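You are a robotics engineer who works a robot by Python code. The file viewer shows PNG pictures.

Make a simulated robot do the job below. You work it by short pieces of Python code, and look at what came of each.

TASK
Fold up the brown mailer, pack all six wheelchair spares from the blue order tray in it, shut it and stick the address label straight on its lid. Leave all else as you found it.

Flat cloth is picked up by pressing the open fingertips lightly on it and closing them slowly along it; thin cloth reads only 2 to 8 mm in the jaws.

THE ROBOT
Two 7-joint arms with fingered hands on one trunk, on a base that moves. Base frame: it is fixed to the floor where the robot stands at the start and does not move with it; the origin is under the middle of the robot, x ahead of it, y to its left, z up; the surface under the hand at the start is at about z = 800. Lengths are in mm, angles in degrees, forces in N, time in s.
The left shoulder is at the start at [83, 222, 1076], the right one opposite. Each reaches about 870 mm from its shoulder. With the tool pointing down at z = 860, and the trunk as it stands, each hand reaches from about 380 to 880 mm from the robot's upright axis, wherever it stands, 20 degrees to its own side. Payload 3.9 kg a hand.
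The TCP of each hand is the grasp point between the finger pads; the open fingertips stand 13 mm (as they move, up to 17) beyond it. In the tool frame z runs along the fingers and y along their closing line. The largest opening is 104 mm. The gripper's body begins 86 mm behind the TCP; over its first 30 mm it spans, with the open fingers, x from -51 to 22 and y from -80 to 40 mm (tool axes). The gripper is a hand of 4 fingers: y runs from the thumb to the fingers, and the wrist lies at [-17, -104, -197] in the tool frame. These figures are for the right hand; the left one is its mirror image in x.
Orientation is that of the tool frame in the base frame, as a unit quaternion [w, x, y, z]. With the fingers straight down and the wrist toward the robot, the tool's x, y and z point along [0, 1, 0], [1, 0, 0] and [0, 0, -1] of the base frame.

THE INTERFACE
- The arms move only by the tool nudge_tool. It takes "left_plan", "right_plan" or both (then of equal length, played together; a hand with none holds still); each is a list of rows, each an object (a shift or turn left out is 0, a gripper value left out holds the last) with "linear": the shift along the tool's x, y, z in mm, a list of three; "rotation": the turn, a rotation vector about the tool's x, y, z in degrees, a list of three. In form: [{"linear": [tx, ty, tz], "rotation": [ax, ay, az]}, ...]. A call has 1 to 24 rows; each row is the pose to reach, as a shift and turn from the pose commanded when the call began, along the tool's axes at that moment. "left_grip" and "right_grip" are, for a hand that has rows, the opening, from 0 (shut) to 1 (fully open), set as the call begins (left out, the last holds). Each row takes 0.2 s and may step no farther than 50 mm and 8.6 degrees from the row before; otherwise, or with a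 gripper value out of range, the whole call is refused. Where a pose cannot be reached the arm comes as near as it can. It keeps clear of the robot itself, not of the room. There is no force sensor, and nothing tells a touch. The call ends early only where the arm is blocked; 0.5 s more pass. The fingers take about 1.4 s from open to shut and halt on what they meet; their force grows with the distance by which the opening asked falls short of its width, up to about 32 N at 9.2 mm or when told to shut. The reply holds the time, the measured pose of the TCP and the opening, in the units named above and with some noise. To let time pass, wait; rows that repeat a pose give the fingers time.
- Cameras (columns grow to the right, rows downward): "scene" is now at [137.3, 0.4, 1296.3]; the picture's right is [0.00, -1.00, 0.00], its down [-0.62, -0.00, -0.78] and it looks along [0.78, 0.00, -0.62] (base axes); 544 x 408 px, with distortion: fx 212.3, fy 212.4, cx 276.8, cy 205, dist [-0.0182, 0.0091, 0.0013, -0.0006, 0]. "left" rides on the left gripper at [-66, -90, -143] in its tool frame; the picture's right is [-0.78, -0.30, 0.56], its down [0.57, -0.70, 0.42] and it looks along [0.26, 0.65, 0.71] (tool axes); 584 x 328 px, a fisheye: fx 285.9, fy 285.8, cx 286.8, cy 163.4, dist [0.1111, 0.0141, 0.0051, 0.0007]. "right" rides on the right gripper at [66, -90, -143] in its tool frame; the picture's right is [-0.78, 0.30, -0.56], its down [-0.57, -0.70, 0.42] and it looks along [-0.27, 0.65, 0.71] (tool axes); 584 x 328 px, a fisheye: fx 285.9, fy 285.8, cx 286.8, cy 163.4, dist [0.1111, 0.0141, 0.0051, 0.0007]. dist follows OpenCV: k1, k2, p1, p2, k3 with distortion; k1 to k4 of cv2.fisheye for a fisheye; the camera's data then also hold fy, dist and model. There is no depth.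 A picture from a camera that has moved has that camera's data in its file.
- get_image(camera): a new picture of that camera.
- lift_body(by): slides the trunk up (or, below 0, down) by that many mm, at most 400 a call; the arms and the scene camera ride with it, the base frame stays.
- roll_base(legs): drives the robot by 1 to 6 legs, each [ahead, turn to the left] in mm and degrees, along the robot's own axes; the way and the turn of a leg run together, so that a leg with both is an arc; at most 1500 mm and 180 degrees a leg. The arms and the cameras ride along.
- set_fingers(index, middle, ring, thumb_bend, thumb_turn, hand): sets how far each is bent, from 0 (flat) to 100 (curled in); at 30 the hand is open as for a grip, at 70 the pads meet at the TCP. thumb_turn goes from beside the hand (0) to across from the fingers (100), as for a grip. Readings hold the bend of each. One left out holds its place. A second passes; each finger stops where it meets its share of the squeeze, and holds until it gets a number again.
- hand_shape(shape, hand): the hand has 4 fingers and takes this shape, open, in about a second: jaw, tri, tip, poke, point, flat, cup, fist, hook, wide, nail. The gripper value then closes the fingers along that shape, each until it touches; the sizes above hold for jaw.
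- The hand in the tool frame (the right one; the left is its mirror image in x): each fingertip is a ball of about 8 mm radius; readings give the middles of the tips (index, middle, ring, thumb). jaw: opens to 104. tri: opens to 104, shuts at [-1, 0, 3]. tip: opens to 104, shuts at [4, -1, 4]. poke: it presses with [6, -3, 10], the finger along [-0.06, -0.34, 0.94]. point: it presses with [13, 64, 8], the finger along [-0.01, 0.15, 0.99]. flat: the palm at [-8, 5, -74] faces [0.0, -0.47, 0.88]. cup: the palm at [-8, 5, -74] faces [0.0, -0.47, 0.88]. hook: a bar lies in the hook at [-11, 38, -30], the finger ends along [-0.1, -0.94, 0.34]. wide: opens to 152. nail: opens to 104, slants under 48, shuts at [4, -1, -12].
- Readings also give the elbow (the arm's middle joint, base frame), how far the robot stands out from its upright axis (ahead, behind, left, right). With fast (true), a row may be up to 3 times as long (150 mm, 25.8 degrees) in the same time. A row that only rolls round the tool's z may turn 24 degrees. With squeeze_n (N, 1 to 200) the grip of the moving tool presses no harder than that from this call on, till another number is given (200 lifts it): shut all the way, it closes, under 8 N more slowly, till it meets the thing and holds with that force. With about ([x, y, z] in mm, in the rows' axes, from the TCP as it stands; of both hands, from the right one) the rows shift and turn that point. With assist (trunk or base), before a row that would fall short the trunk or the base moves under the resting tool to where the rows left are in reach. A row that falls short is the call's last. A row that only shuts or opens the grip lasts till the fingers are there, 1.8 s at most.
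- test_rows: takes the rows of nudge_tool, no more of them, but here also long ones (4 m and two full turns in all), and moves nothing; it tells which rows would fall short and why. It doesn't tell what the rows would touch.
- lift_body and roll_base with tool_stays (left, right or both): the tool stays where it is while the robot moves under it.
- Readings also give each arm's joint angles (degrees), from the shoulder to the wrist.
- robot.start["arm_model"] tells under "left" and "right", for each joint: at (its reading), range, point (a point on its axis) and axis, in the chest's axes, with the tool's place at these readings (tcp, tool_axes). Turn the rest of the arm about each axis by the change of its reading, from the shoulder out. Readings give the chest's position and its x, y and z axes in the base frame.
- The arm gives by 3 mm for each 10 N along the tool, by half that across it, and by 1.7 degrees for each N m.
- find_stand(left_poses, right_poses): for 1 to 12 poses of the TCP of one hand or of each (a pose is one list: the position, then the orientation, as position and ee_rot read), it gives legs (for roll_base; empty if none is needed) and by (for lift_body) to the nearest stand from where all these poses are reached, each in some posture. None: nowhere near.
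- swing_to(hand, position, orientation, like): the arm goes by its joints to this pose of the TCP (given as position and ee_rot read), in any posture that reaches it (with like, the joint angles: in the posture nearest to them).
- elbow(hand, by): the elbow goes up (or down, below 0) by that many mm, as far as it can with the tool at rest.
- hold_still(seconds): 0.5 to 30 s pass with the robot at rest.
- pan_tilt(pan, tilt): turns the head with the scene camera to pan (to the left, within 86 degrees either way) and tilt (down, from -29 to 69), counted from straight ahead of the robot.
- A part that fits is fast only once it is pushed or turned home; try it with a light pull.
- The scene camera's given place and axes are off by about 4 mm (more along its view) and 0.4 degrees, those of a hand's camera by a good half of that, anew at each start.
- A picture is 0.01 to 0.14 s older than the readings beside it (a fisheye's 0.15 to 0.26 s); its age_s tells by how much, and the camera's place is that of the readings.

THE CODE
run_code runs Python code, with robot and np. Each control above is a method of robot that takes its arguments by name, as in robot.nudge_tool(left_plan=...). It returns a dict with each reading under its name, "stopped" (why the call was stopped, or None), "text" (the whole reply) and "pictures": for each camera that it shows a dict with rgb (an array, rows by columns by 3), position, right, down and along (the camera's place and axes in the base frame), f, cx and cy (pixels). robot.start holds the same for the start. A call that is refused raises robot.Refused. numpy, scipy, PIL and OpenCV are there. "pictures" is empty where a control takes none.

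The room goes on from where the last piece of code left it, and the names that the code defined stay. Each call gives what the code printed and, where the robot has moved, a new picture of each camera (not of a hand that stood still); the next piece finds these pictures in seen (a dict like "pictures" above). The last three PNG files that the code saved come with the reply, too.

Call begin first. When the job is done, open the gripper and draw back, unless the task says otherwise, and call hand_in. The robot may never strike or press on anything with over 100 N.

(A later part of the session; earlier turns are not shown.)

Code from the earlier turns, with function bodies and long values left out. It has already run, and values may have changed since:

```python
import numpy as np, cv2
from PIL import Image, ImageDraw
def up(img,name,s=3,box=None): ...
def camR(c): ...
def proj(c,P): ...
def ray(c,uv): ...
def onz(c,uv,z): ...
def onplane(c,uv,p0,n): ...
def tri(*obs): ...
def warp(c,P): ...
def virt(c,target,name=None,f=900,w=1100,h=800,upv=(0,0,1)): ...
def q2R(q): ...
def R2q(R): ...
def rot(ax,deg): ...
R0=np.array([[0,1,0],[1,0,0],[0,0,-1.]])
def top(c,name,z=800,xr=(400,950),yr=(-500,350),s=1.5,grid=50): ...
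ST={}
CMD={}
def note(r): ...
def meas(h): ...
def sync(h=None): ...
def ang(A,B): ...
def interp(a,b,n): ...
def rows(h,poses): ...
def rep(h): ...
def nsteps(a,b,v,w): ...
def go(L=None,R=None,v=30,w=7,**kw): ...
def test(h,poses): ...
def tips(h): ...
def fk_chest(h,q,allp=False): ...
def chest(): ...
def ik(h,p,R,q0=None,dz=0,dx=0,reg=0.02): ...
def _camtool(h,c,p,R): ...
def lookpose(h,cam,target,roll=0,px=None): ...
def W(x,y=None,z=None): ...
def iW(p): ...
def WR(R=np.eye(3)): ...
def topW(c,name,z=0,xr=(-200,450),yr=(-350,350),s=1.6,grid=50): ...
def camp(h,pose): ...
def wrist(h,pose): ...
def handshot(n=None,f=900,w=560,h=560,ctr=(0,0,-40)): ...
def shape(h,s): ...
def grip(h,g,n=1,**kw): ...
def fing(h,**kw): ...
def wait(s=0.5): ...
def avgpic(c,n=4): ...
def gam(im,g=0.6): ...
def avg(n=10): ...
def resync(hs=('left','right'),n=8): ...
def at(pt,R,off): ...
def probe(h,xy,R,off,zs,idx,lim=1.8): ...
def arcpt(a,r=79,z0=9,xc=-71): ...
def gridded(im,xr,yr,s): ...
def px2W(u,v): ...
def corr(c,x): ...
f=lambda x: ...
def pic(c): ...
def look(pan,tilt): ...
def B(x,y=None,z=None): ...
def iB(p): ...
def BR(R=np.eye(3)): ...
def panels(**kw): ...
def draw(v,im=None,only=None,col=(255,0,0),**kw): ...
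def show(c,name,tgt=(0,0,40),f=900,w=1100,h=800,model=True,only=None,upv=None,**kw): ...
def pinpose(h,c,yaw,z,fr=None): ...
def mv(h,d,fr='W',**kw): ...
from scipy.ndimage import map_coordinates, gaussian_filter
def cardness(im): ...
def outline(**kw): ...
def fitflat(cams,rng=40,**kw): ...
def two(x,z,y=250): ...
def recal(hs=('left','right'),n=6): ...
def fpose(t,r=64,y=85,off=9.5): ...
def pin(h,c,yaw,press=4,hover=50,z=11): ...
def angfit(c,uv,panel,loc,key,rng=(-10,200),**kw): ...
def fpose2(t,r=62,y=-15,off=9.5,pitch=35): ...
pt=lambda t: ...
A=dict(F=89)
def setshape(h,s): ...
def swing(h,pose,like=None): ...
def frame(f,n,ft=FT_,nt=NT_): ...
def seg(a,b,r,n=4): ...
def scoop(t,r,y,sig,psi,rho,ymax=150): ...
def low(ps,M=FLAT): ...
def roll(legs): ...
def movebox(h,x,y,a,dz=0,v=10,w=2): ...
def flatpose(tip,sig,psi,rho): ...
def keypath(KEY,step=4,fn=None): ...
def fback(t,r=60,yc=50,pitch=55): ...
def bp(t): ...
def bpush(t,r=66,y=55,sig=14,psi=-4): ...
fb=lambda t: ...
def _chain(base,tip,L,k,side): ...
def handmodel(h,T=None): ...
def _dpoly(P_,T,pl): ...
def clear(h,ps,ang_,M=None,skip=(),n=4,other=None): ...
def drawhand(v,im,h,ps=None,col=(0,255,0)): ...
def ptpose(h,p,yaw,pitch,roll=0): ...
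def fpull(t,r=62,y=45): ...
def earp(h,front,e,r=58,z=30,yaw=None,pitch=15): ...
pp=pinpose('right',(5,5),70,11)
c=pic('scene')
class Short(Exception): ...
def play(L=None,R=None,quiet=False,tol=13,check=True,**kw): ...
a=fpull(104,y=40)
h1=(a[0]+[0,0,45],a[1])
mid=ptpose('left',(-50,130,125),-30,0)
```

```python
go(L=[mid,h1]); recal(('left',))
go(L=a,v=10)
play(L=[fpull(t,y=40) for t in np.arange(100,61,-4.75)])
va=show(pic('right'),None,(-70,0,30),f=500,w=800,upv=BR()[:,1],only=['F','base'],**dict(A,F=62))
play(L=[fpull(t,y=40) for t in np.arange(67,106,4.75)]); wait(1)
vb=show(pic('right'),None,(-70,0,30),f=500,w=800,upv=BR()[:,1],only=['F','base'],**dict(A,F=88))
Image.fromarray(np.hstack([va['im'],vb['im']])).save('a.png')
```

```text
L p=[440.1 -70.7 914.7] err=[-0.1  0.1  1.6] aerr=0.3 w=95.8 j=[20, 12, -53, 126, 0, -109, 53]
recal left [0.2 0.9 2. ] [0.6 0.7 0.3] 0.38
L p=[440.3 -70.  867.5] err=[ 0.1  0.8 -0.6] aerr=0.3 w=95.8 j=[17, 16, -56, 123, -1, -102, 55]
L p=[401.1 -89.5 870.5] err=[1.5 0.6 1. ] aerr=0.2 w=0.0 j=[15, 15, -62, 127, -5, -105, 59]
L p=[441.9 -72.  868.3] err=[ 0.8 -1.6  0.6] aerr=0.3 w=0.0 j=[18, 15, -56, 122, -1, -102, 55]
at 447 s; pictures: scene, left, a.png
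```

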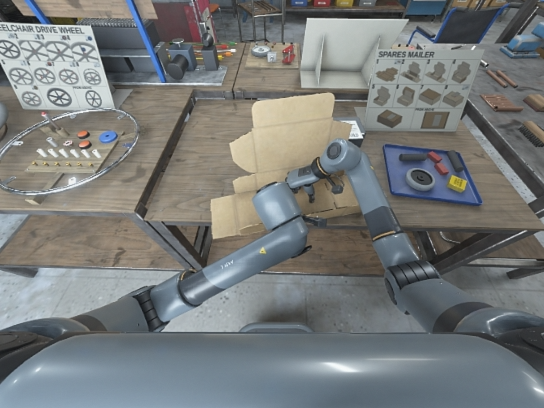

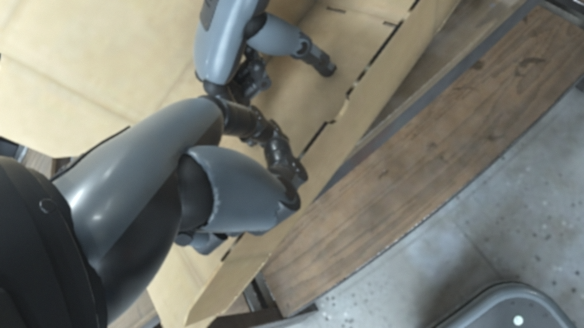

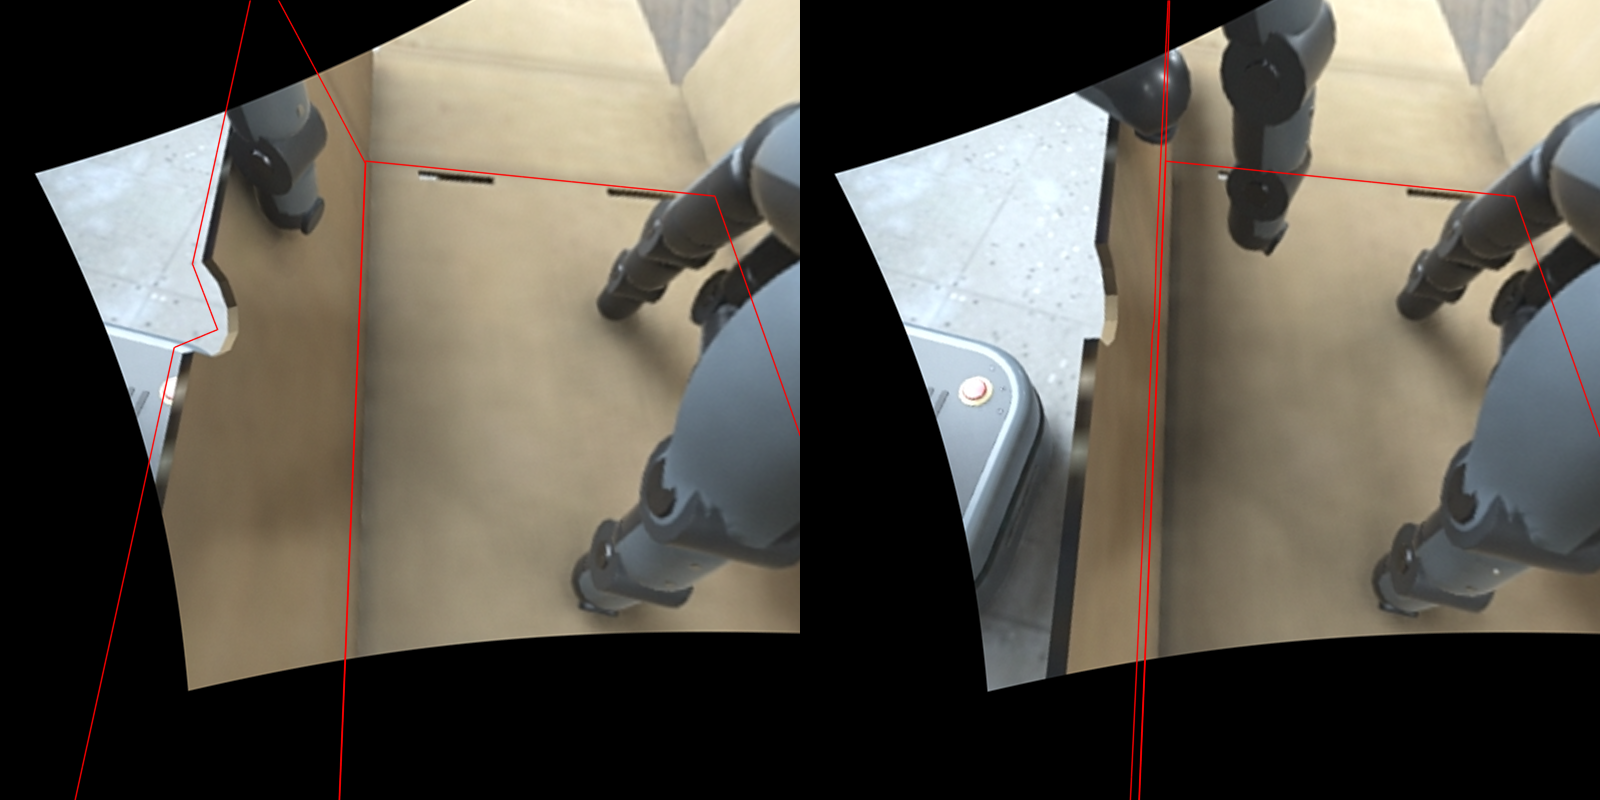

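```python
mv('left',(0,0,45),v=15,quiet=True)
def fpush(t,r=60,y=25,pitch=25):
    a=np.radians(t); return ptpose('left',(-82-r*np.cos(a)-10*np.sin(a),y,2+r*np.sin(a)-10*np.cos(a)),-15,pitch)
def Fang(name=None):
    c=pic('right'); best=[]
    # dark top edge of the front wall
    g=c['rgb'].astype(float).mean(2)
    for t in np.arange(60,135,0.5):
        a=np.radians(t); ys=np.r_[np.arange(-60,-14,2),np.arange(14,70,2)]
        s=0
        for off,w in ((0,-2),(-3.5,1),(3.5,1)):
            P_=np.stack([np.full(len(ys),-82-77*np.cos(a)+(off-1)*np.sin(a)),ys,np.full(len(ys),2.5+77*np.sin(a)+(off-1)*np.cos(a))],1)
            u=proj(c,B(P_)); s+=w*map_coordinates(g,u.T[::-1],order=1,mode='nearest').mean()
        best.append((s,t))
    s,t=max(best)
    if name: show(c,name,(-70,0,30),f=500,w=800,upv=BR()[:,1],only=['F','base'],**dict(A,F=t))
    return t
print('F',Fang())
a=fpush(68); print(clear('left',a,dict(A,F=79),other=CMD['right']),clear('left',fpush(115),dict(A,F=115),other=CMD['right']))
go(L=[(a[0]+[0,0,60],a[1]),a],v=20)
play(L=[fpush(t) for t in np.arange(73,113.1,5)]); print('F max',Fang())
play(L=[fpush(t) for t in np.arange(108,67,-5)]); wait(1); print('F rest',Fang('a.png'))
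```

```text
F 80.5
[(11, 'F', 'idxM'), (51, 'base', 'idxT'), (58, 'table', 'idxT'), (63, 'EFL', 'ringP')] [(1, 'F', 'idxT'), (49, 'base', 'idxT'), (53, 'table', 'idxT'), (55, 'other', 'idxM')]
L p=[ 403.  -111.6  825.4] err=[ 1.8  1.3 -1.4] aerr=0.4 w=0.0 j=[14, 23, -85, 114, -46, -89, 87]
L p=[442.3 -92.7 833.8] err=[-0.5  0.5 -0.3] aerr=0.5 w=96.0 j=[18, 25, -80, 114, -40, -85, 86]
F max 112.0
L p=[ 401.4 -112.   828. ] err=[-0.2  0.  -0.2] aerr=0.5 w=0.0 j=[15, 24, -85, 115, -46, -89, 87]
F rest 91.0
at 456 s; pictures: scene, left, a.png
```

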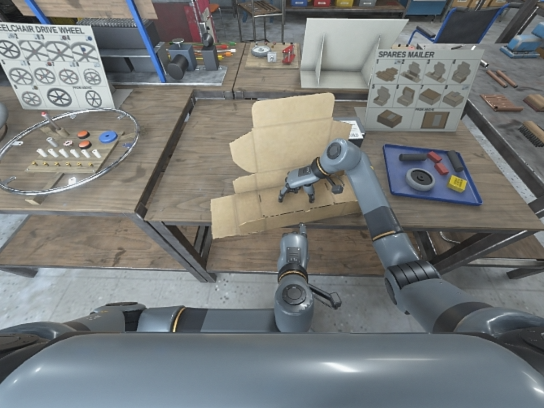

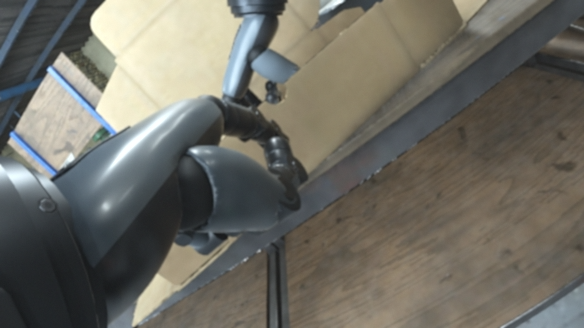

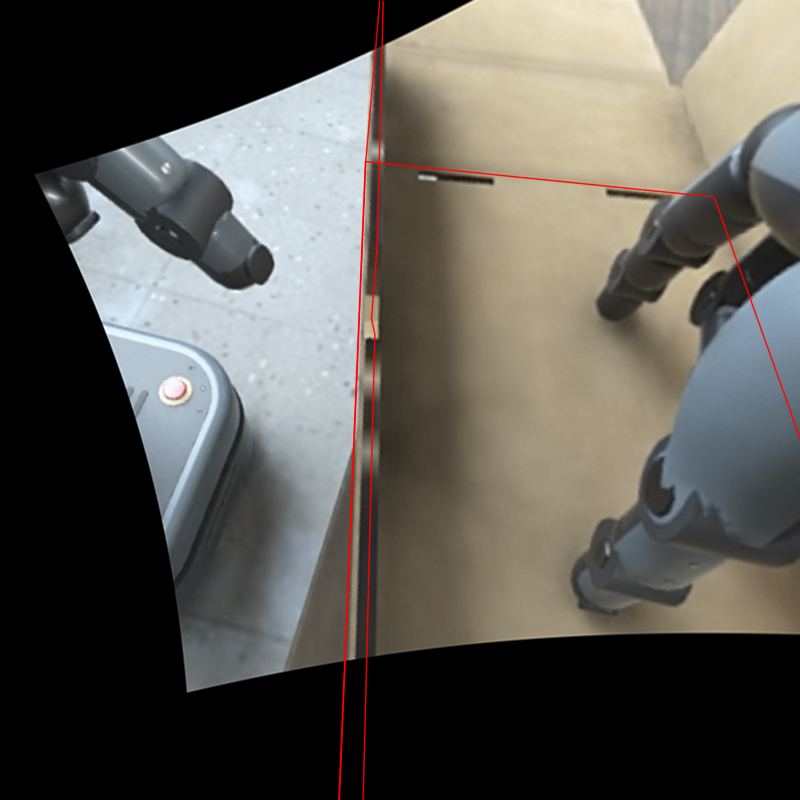

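```python
A.update(F=90)
a=earp('left',1,-14,z=28)
path=[ptpose('left',(-125,100,50),-25,20),a]
print(test('left',path+[earp('left',1,e,z=28) for e in (0,45,90,122)]))
go(L=path,v=20)
play(L=[earp('left',1,e,z=28) for e in np.linspace(-9,122,24)]); wait(0.5)
k=dict(A,EFL=122); va=show(pic('right'),None,(-40,125,40),f=900,w=800,only=['F','base','EFL'],**k)
play(L=[earp('left',1,e,z=28) for e in np.linspace(117,55,12)]); wait(0.5)
k=dict(A,EFL=85); vb=show(pic('right'),None,(-40,125,40),f=900,w=800,only=['F','base','EFL'],**k)
Image.fromarray(np.hstack([va['im'],vb['im']])).save('a.png'); show(pic('scene'),'b.png',(-20,100,40),f=1400,**k);
```

```text
every row is in reach
left fingertips at the last pose, as now bent (base frame): [[503.0, -8.0, 827.0], [475.0, 72.0, 864.0], [489.0, 86.0, 868.0], [476.0, 20.0, 844.0]]
L p=[346.7  61.3 813.1] err=[-1.   1.7  1.8] aerr=0.5 w=0.0 j=[15, 83, -80, 136, -38, -36, 95]
L p=[477.4  49.7 811.3] err=[-1.6  0.7 -0. ] aerr=0.2 w=96.2 j=[50, 70, -90, 105, -31, 11, 90]
L p=[427.4  94.5 814.2] err=[ 0.1 -0.5  2.6] aerr=0.2 w=95.9 j=[31, 82, -78, 119, -28, -1, 86]
at 468 s; pictures: scene, left, a.png, b.png
```

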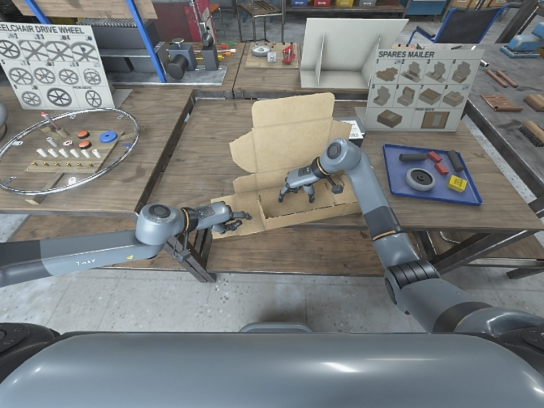

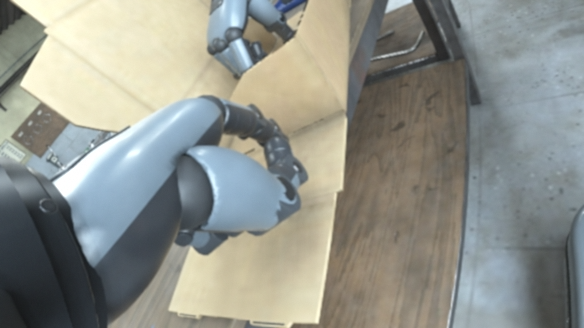

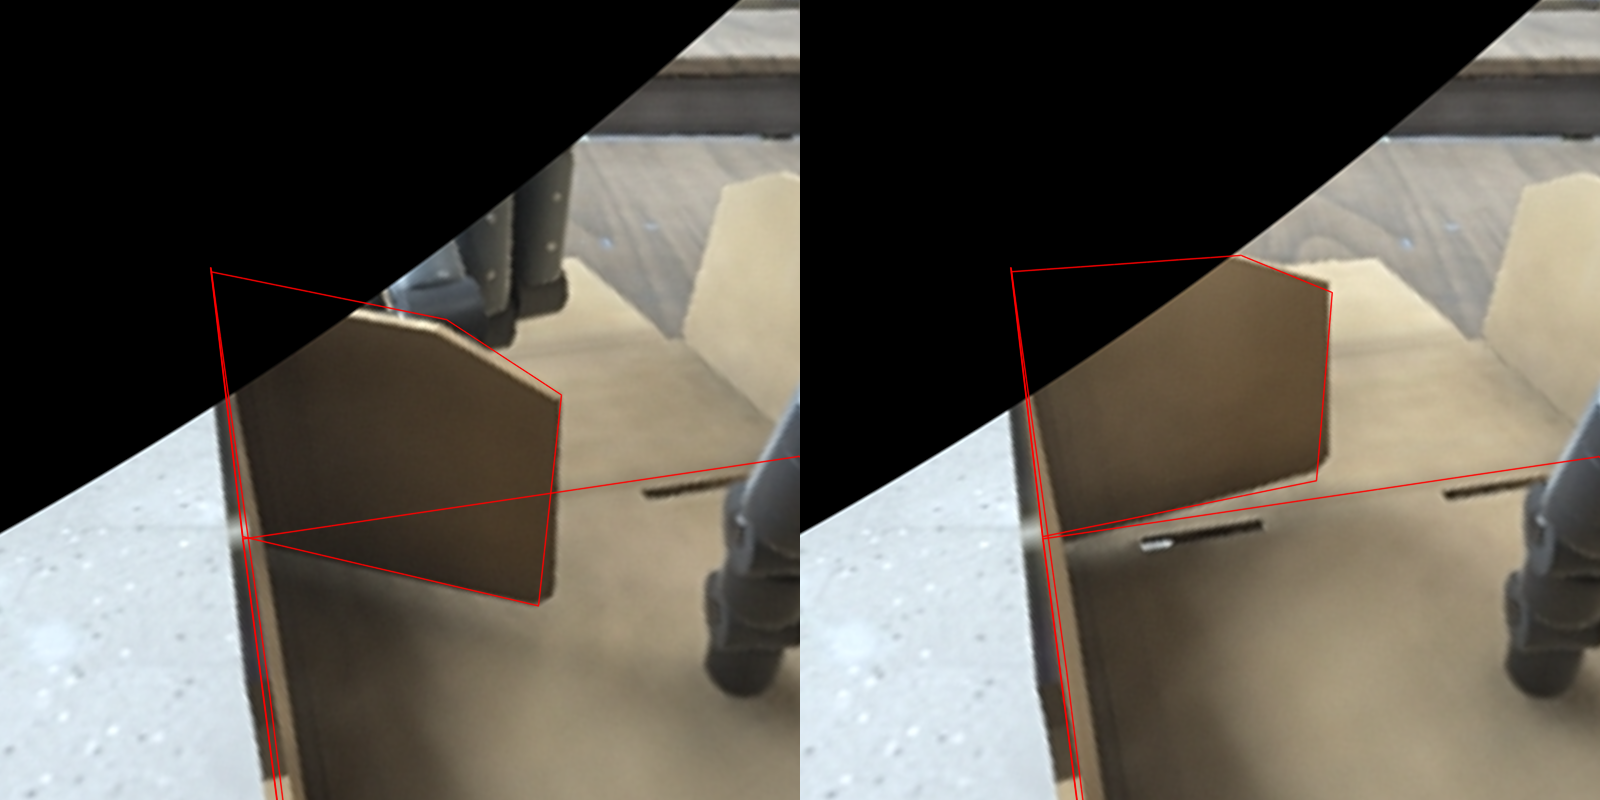

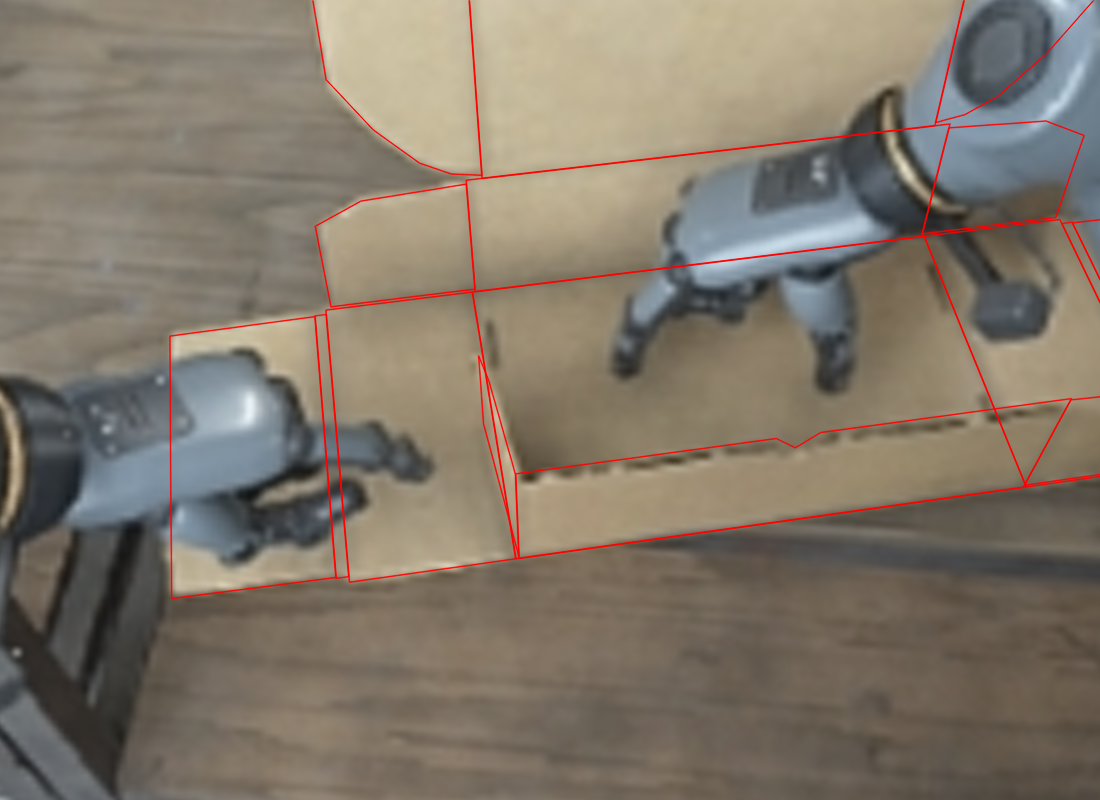

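```python
A.update(EFL=84)
r=note(robot.elbow(hand='left',by=-100)); print(rep('left'))
a=earp('left',0,-14,z=28)
path=[ptpose('left',(20,228,40),-85,15),ptpose('left',(112,228,35),-90,15),a]
for ps in path: print(clear('left',ps,A,n=2))
for e in (60,90,110,122): print(e,clear('left',earp('left',0,e,z=28),dict(A,EBL=e),skip=[('*','idxT')],other=CMD['right'],n=3))
go(L=path,v=20)
play(L=[earp('left',0,e,z=28) for e in np.linspace(-9,122,24)]); wait(0.5)
k=dict(A,EBL=122); va=show(pic('scene'),None,(40,125,40),f=1400,w=800,only=['B','base','EBL','EFL'],**k)
play(L=[earp('left',0,e,z=28) for e in np.linspace(117,55,12)]); wait(0.5)
k=dict(A,EBL=85); vb=show(pic('scene'),None,(40,125,40),f=1400,w=800,only=['B','base','EBL','EFL'],**k)
Image.fromarray(np.hstack([va['im'],vb['im']])).save('a.png'); show(pic('right'),'b.png',(20,125,40),f=700,only=['B','base','EBL','EFL'],**k);
```

```text
L p=[426.3  95.5 814.1] err=[-1.   0.5  2.5] aerr=0.2 w=95.9 j=[-1, 64, -30, 111, -92, 29, 135]
[(28, 'IL', 'idxT'), (32, 'TL', 'idxT')]
[(26, 'EBL', 'idxM'), (27, 'table', 'idxT')]
[(10, 'EBL', 'idxP'), (20, 'table', 'idxT')]
60 [(0, 'EBL', 'idxM'), (33, 'IL', 'thM'), (33, 'SL', 'thT')]
90 [(1, 'EBL', 'idxM'), (23, 'EFL', 'idxM'), (29, 'WL', 'palm')]
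110 [(1, 'EBL', 'idxM'), (15, 'WL', 'palm'), (23, 'EFL', 'thT')]
122 [(1, 'EBL', 'idxM'), (6, 'WL', 'palm'), (21, 'B', 'ringP')]
L p=[579.2 180.1 813.7] err=[-0.8 -0.1  1.4] aerr=0.4 w=95.9 j=[34, 44, -36, 56, -68, 66, 90]
L p=[540.7  78.4 814.7] err=[-1.3  0.5  2.4] aerr=0.2 w=95.9 j=[27, 45, -38, 78, -76, 55, 105]
L p=[526.1 140.7 813.6] err=[-0.  -0.2  1.3] aerr=0.2 w=95.9 j=[23, 49, -33, 75, -72, 60, 98]
at 482 s; pictures: scene, left, a.png, b.png
```

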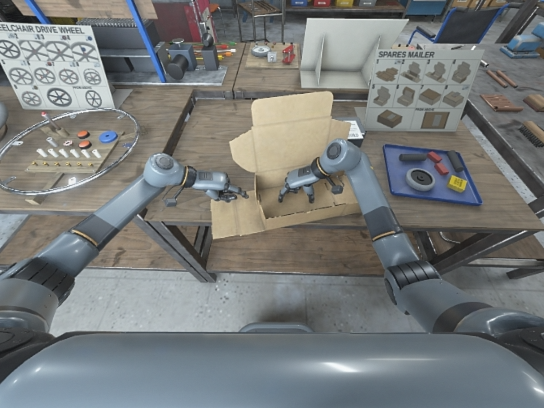

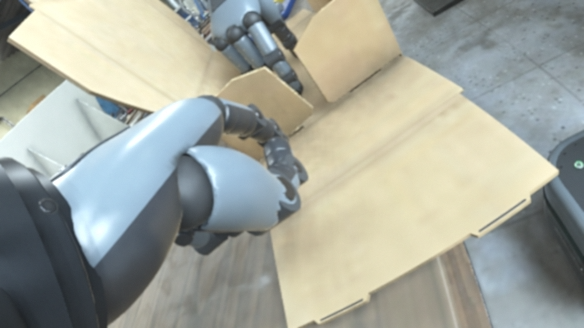

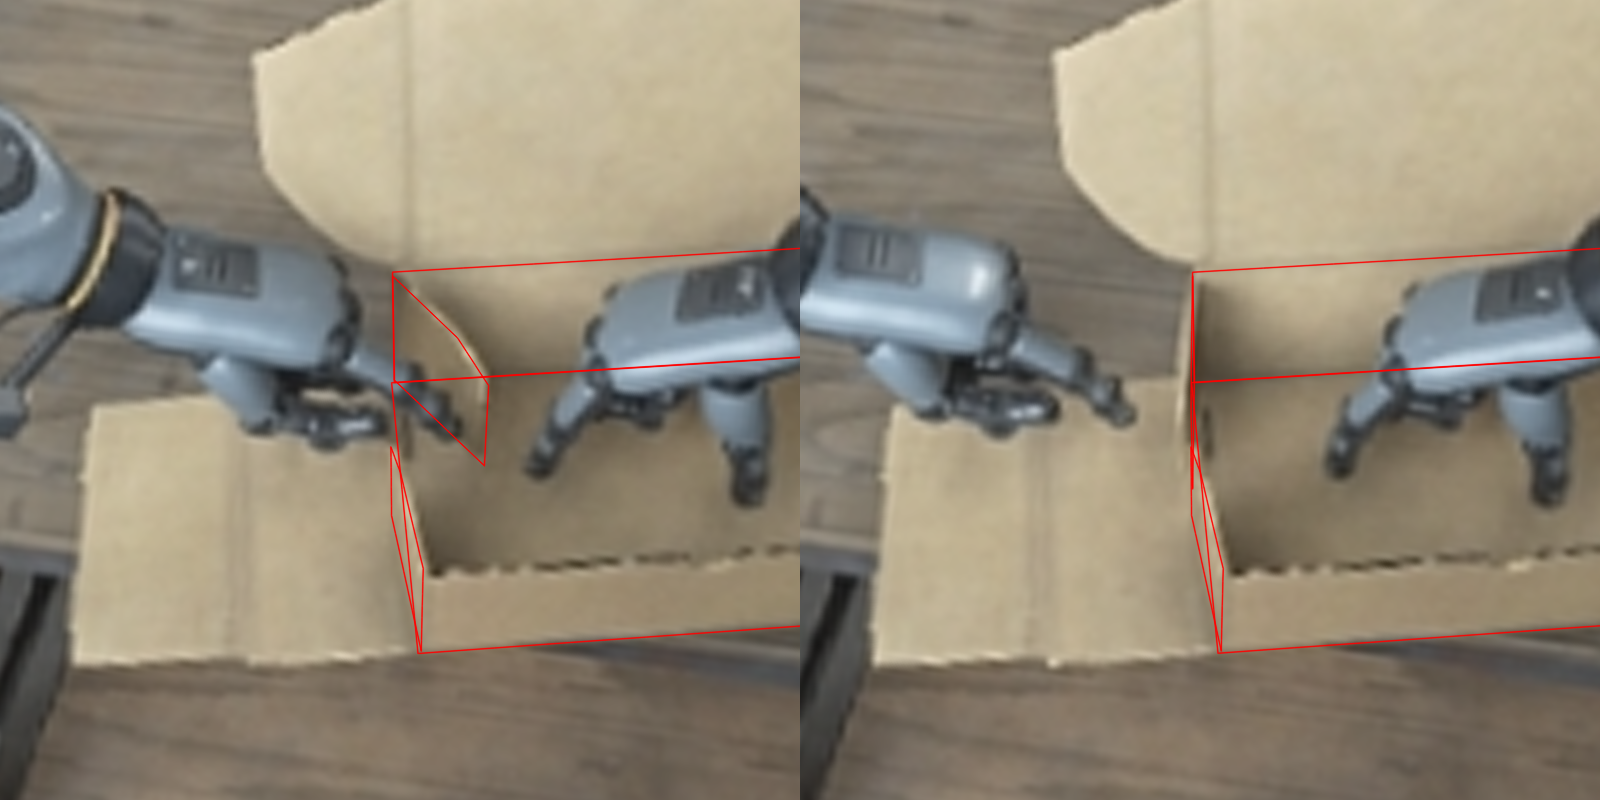

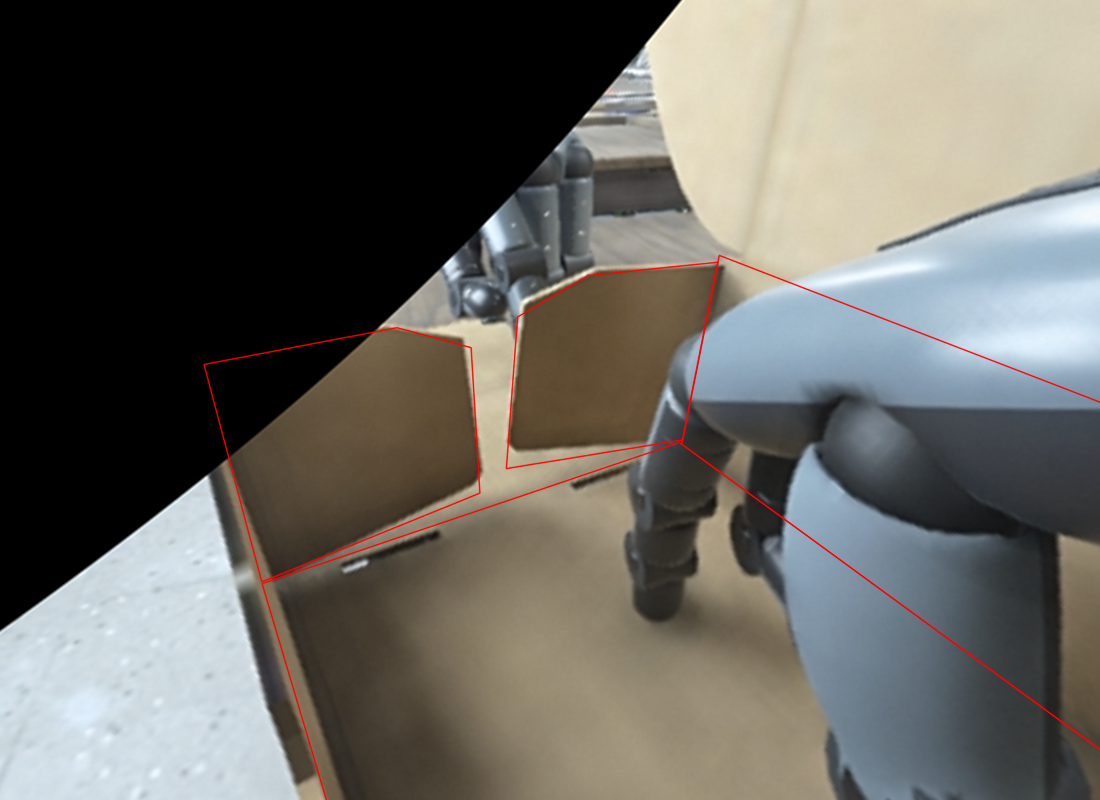

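```python
A.update(EBL=82,B=83)
go(L=[ptpose('left',(10,235,60),-80,15),ptpose('left',(-110,270,70),-50,25)],v=20)
mv('right',(0,0,14),quiet=True); pin('right',(5,-50),70,8,hover=14)
c=pic('scene'); fitflat([c,pic('right')],rng=0,**A)
fing('left',index=0); wait(1); print(ST['left_bend'],ST['left_fingertips'])
FD=np.array([0,.8,.6]); ND=np.array([0,-.6,.8])
def rod(h,al,r=140,x=-48,yaw=25,sig=None,rho=90):
    s=1 if h=='left' else -1; a=np.radians(al)
    if sig is None: sig=np.interp(al,[0,60],[0,10])
    p=np.array([x,s*(126.5+r*np.cos(a)+10*np.sin(a)),2.5+r*np.sin(a)-10*np.cos(a)])
    R=rot('z',-s*yaw)@rot('y',sig)@rot('x',-s*rho)@frame((1,0,0),(0,0,-1),FD,ND)
    return at(B(p),BR(R),ST[h+'_fingertips'][0])
q=None
for al in (-7,0,20,50,80,100):
    ps=rod('left',al); q,e=ik('left',*ps,q); w=min(max(al*0.9,0),90)
    print(al,q,round(e),iW(wrist('left',ps)),clear('left',ps,dict(A,SL=w,TL=w*.14,IL=w*.14),other=CMD['right'],n=4))
print(BR().T@rod('left',0)[1]@ND)
```

```text
L p=[313.  144.7 846.8] err=[1.9 0.9 2.9] aerr=0.3 w=95.9 j=[-51, 53, -2, 128, -70, 19, 99]
R p=[ 605.  -133.   813.2] err=[ 0.2 -1.2  6.1] aerr=0.4 w=87.3 j=[26, 19, -4, 73, -123, 87, 105]
[  17.3   -3.6    9.8   -8.  -103.     9.3]
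{'x': np.float64(-159.3), 'y': np.float64(-68.5), 'a': np.float64(13.03)}
[0.0, 100.0, 100.0, 100.0, 87.0] [[-17.0, 94.8, -24.9], [11.0, -7.4, -55.6], [29.8, -8.7, -61.3], [-19.2, 30.1, -25.9]]
-7 [-37.8   7.9 -17.4  89.7 -30.8  41.8 113.2] 0 [-518.4  250.5  -58.5] [(18, 'IL', 'idxT'), (24, 'table', 'idxT'), (48, 'TL', 'thT'), (51, 'SL', 'thT')]
0 [-39.6   9.  -17.7  93.9 -31.6  40.  114.9] 0 [-518.9  252.7  -41.5] [(1, 'IL', 'idxT'), (25, 'table', 'idxT'), (45, 'TL', 'thT'), (48, 'SL', 'thT')]
20 [-45.   13.6 -20.1 108.1 -35.3  29.4 122. ] 0 [-519.3  248.1   22.3] [(1, 'IL', 'idxT'), (44, 'table', 'idxT'), (46, 'TL', 'thT'), (49, 'SL', 'thT')]
50 [-46.4  21.5 -28.  124.7 -39.6   9.9 129.5] 0 [-511.5  211.9  107.7] [(1, 'IL', 'idxT'), (45, 'TL', 'midP'), (47, 'SL', 'midP'), (87, 'F', 'thT')]
80 [-39.8  21.1 -39.3 129.6 -42.8  -6.3 129.2] 0 [-496.9  150.   150.7] [(2, 'IL', 'idxT'), (44, 'SL', 'ringP'), (44, 'TL', 'ringP'), (51, 'EFL', 'ringP')]
100 [-35.7  14.3 -45.1 125.6 -46.3 -11.2 127.3] 0 [-486.   102.6  154.2] [(2, 'IL', 'idxT'), (45, 'F', 'ringP'), (46, 'SL', 'ringP'), (46, 'TL', 'ringP')]
[-0.4 -0.9 -0. ]
at 491 s; pictures: scene, right, left
```

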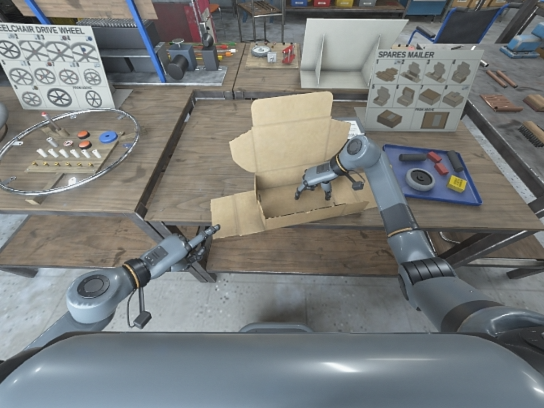

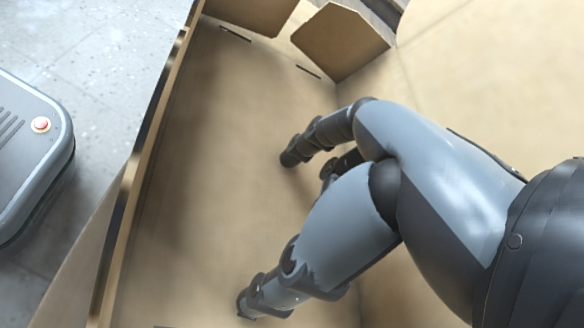

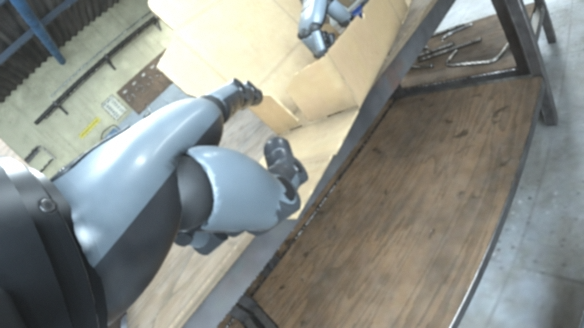

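```python
a=rod('left',-7,r=135,x=-115)
go(L=[(a[0]+[0,0,70],a[1]),a],v=20); go(L=rod('left',-7,r=135),v=10)
play(L=[rod('left',al,r=135) for al in np.linspace(-4,60,20)])
k=dict(A,SL=54,TL=7,IL=7); va=show(pic('scene'),None,(0,140,60),f=1100,w=800,**k)
play(L=[rod('left',al,r=135) for al in np.linspace(63,100,12)])
k=dict(A,SL=90,TL=12,IL=12,EFL=90,EBL=90); vb=show(pic('scene'),None,(0,140,60),f=1100,w=800,**k)
Image.fromarray(np.hstack([va['im'],vb['im']])).save('a.png'); show(pic('left'),'b.png',(0,125,70),f=600,only=['F','base','SL','TL','IL'],**k);
```

```text
L p=[297.5  19.5 760.1] err=[-1.1 -0.5  1. ] aerr=0.1 w=50.4 j=[-46, 13, -25, 95, -21, 43, 101]
L p=[359.3  49.6 759. ] err=[ 0.3  0.7 -0.1] aerr=0.3 w=50.4 j=[-37, 14, -24, 92, -19, 38, 105]
L p=[381.9  -1.8 908.3] err=[0.4 0.3 0.1] aerr=0.2 w=55.9 j=[-45, 23, -34, 130, -27, 0, 115]
L p=[419.3 -91.7 930.4] err=[-0.7 -0.8 -0.3] aerr=0.3 w=54.6 j=[-39, 10, -46, 125, -40, -10, 116]
at 505 s; pictures: scene, left, a.png, b.png
```

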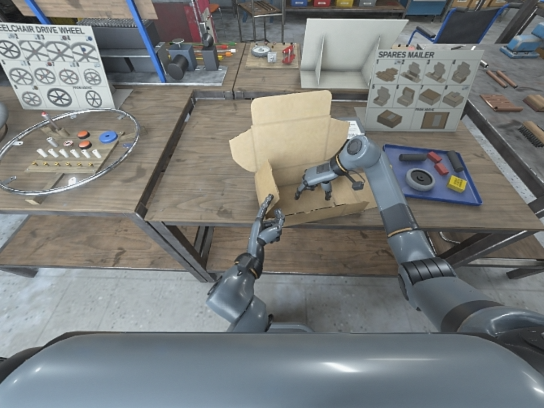

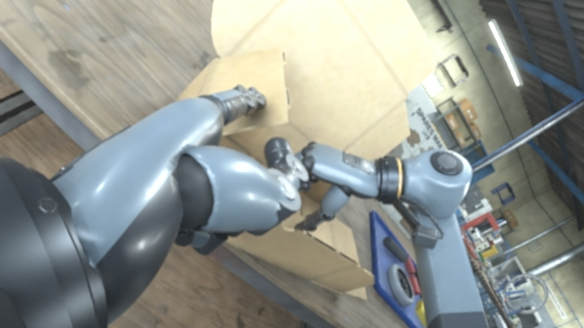

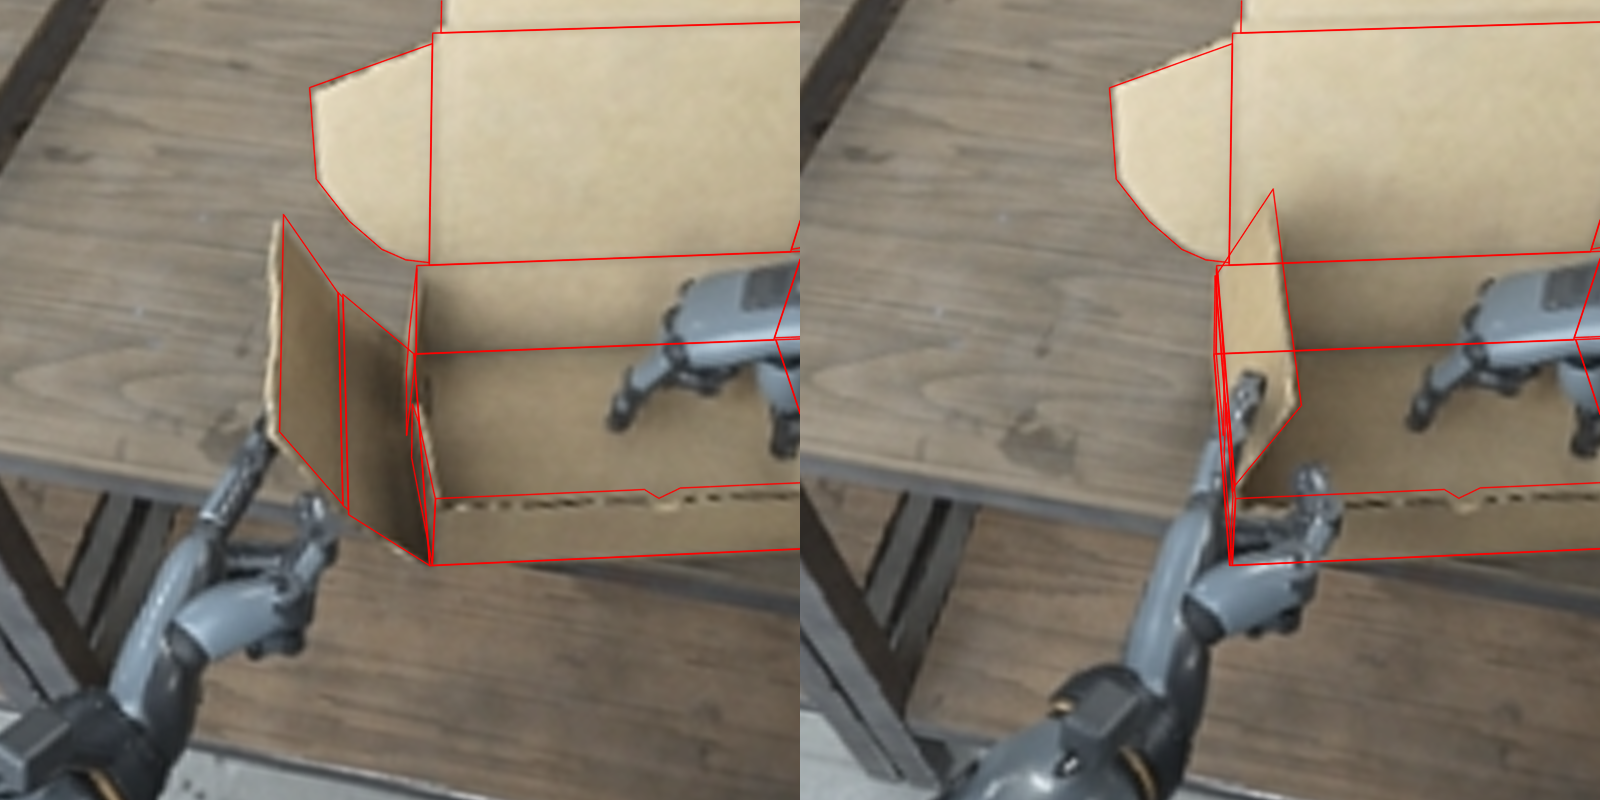

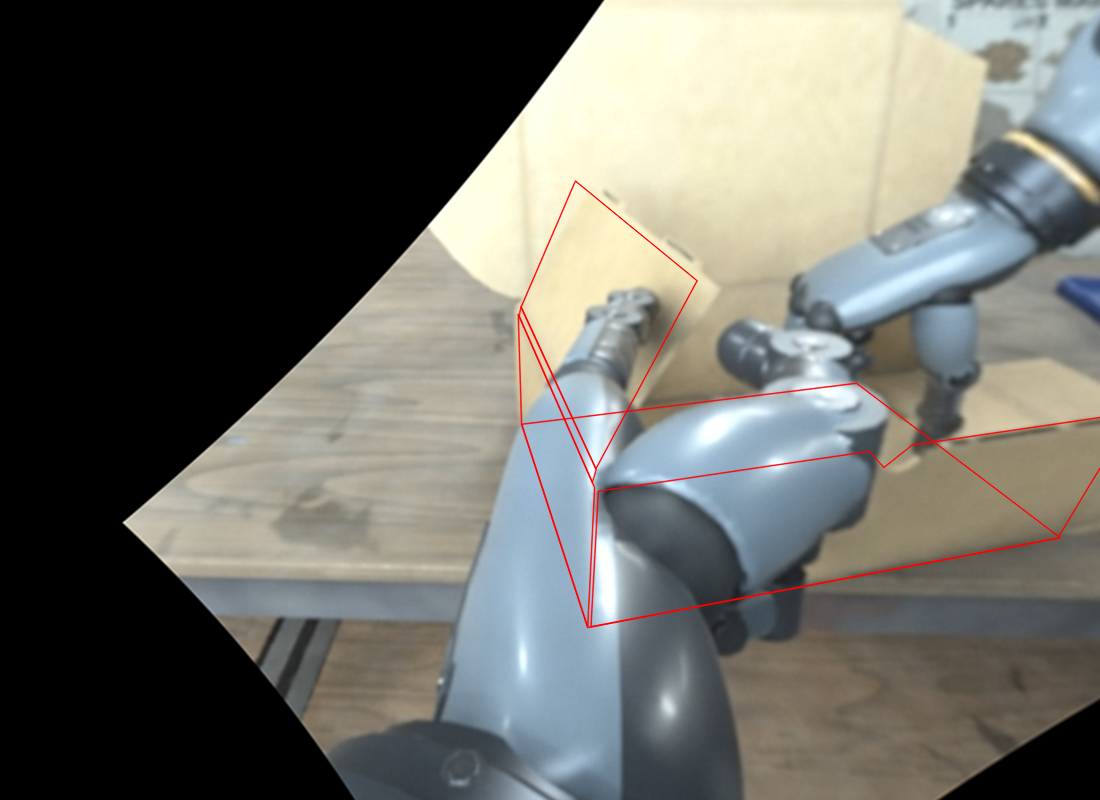

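```python
def rod2(h,phi,r=53,x=-45):
    s=1 if h=='left' else -1; a=np.radians(phi); H=np.array([125-2*np.sin(a),83.]); q=H+r*np.array([-np.sin(a),np.cos(a)])+10*np.array([np.cos(a),np.sin(a)])
    R=rot('z',-s*25)@rot('y',np.interp(phi,[25,85],[10,22]))@rot('x',-s*np.interp(phi,[25,85],[90,65]))@frame((1,0,0),(0,0,-1),FD,ND)
    return at(B(x,s*q[0],q[1]),BR(R),ST[h+'_fingertips'][0])
for ph in (25,55,85): print(ph,clear('left',rod2('left',ph),dict(A,SL=90,TL=ph/2,IL=ph/2,EFL=90,EBL=90),other=CMD['right']))
play(L=[rod2('left',ph) for ph in np.linspace(26,85,14)]); wait(0.5)
k=dict(A,SL=90,TL=42,IL=42,EFL=90,EBL=90); va=show(pic('scene'),None,(0,120,60),f=1300,w=800,**k)
play(L=[rod2('left',ph) for ph in np.linspace(80,26,8)]+[rod('left',al,r=135) for al in np.linspace(96,55,12)]); wait(0.5)
k=dict(A,SL=57,TL=12,IL=12); vb=show(pic('scene'),None,(0,120,60),f=1300,w=800,**k)
Image.fromarray(np.hstack([va['im'],vb['im']])).save('a.png'); show(pic('left'),'b.png',(0,145,70),f=600,only=['F','base','SL','TL','IL'],**k);
```

```text
25 [(-2, 'IL', 'idxT'), (40, 'TL', 'idxT'), (43, 'F', 'ringP'), (44, 'SL', 'ringP')]
55 [(-3, 'IL', 'idxT'), (37, 'F', 'midP'), (37, 'TL', 'idxM'), (43, 'EFL', 'ringP')]
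85 [(-2, 'IL', 'idxT'), (27, 'F', 'idxM'), (28, 'TL', 'idxP'), (34, 'SL', 'idxP')]
L p=[ 426.8 -111.8  873.5] err=[-0.4 -1.2 -1. ] aerr=0.3 w=51.4 j=[-22, 18, -54, 125, -34, -41, 103]
L p=[376.7   3.9 903. ] err=[0.5 0.3 2. ] aerr=0.7 w=50.8 j=[-45, 24, -33, 129, -27, 2, 116]
at 515 s; pictures: scene, left, a.png, b.png
```

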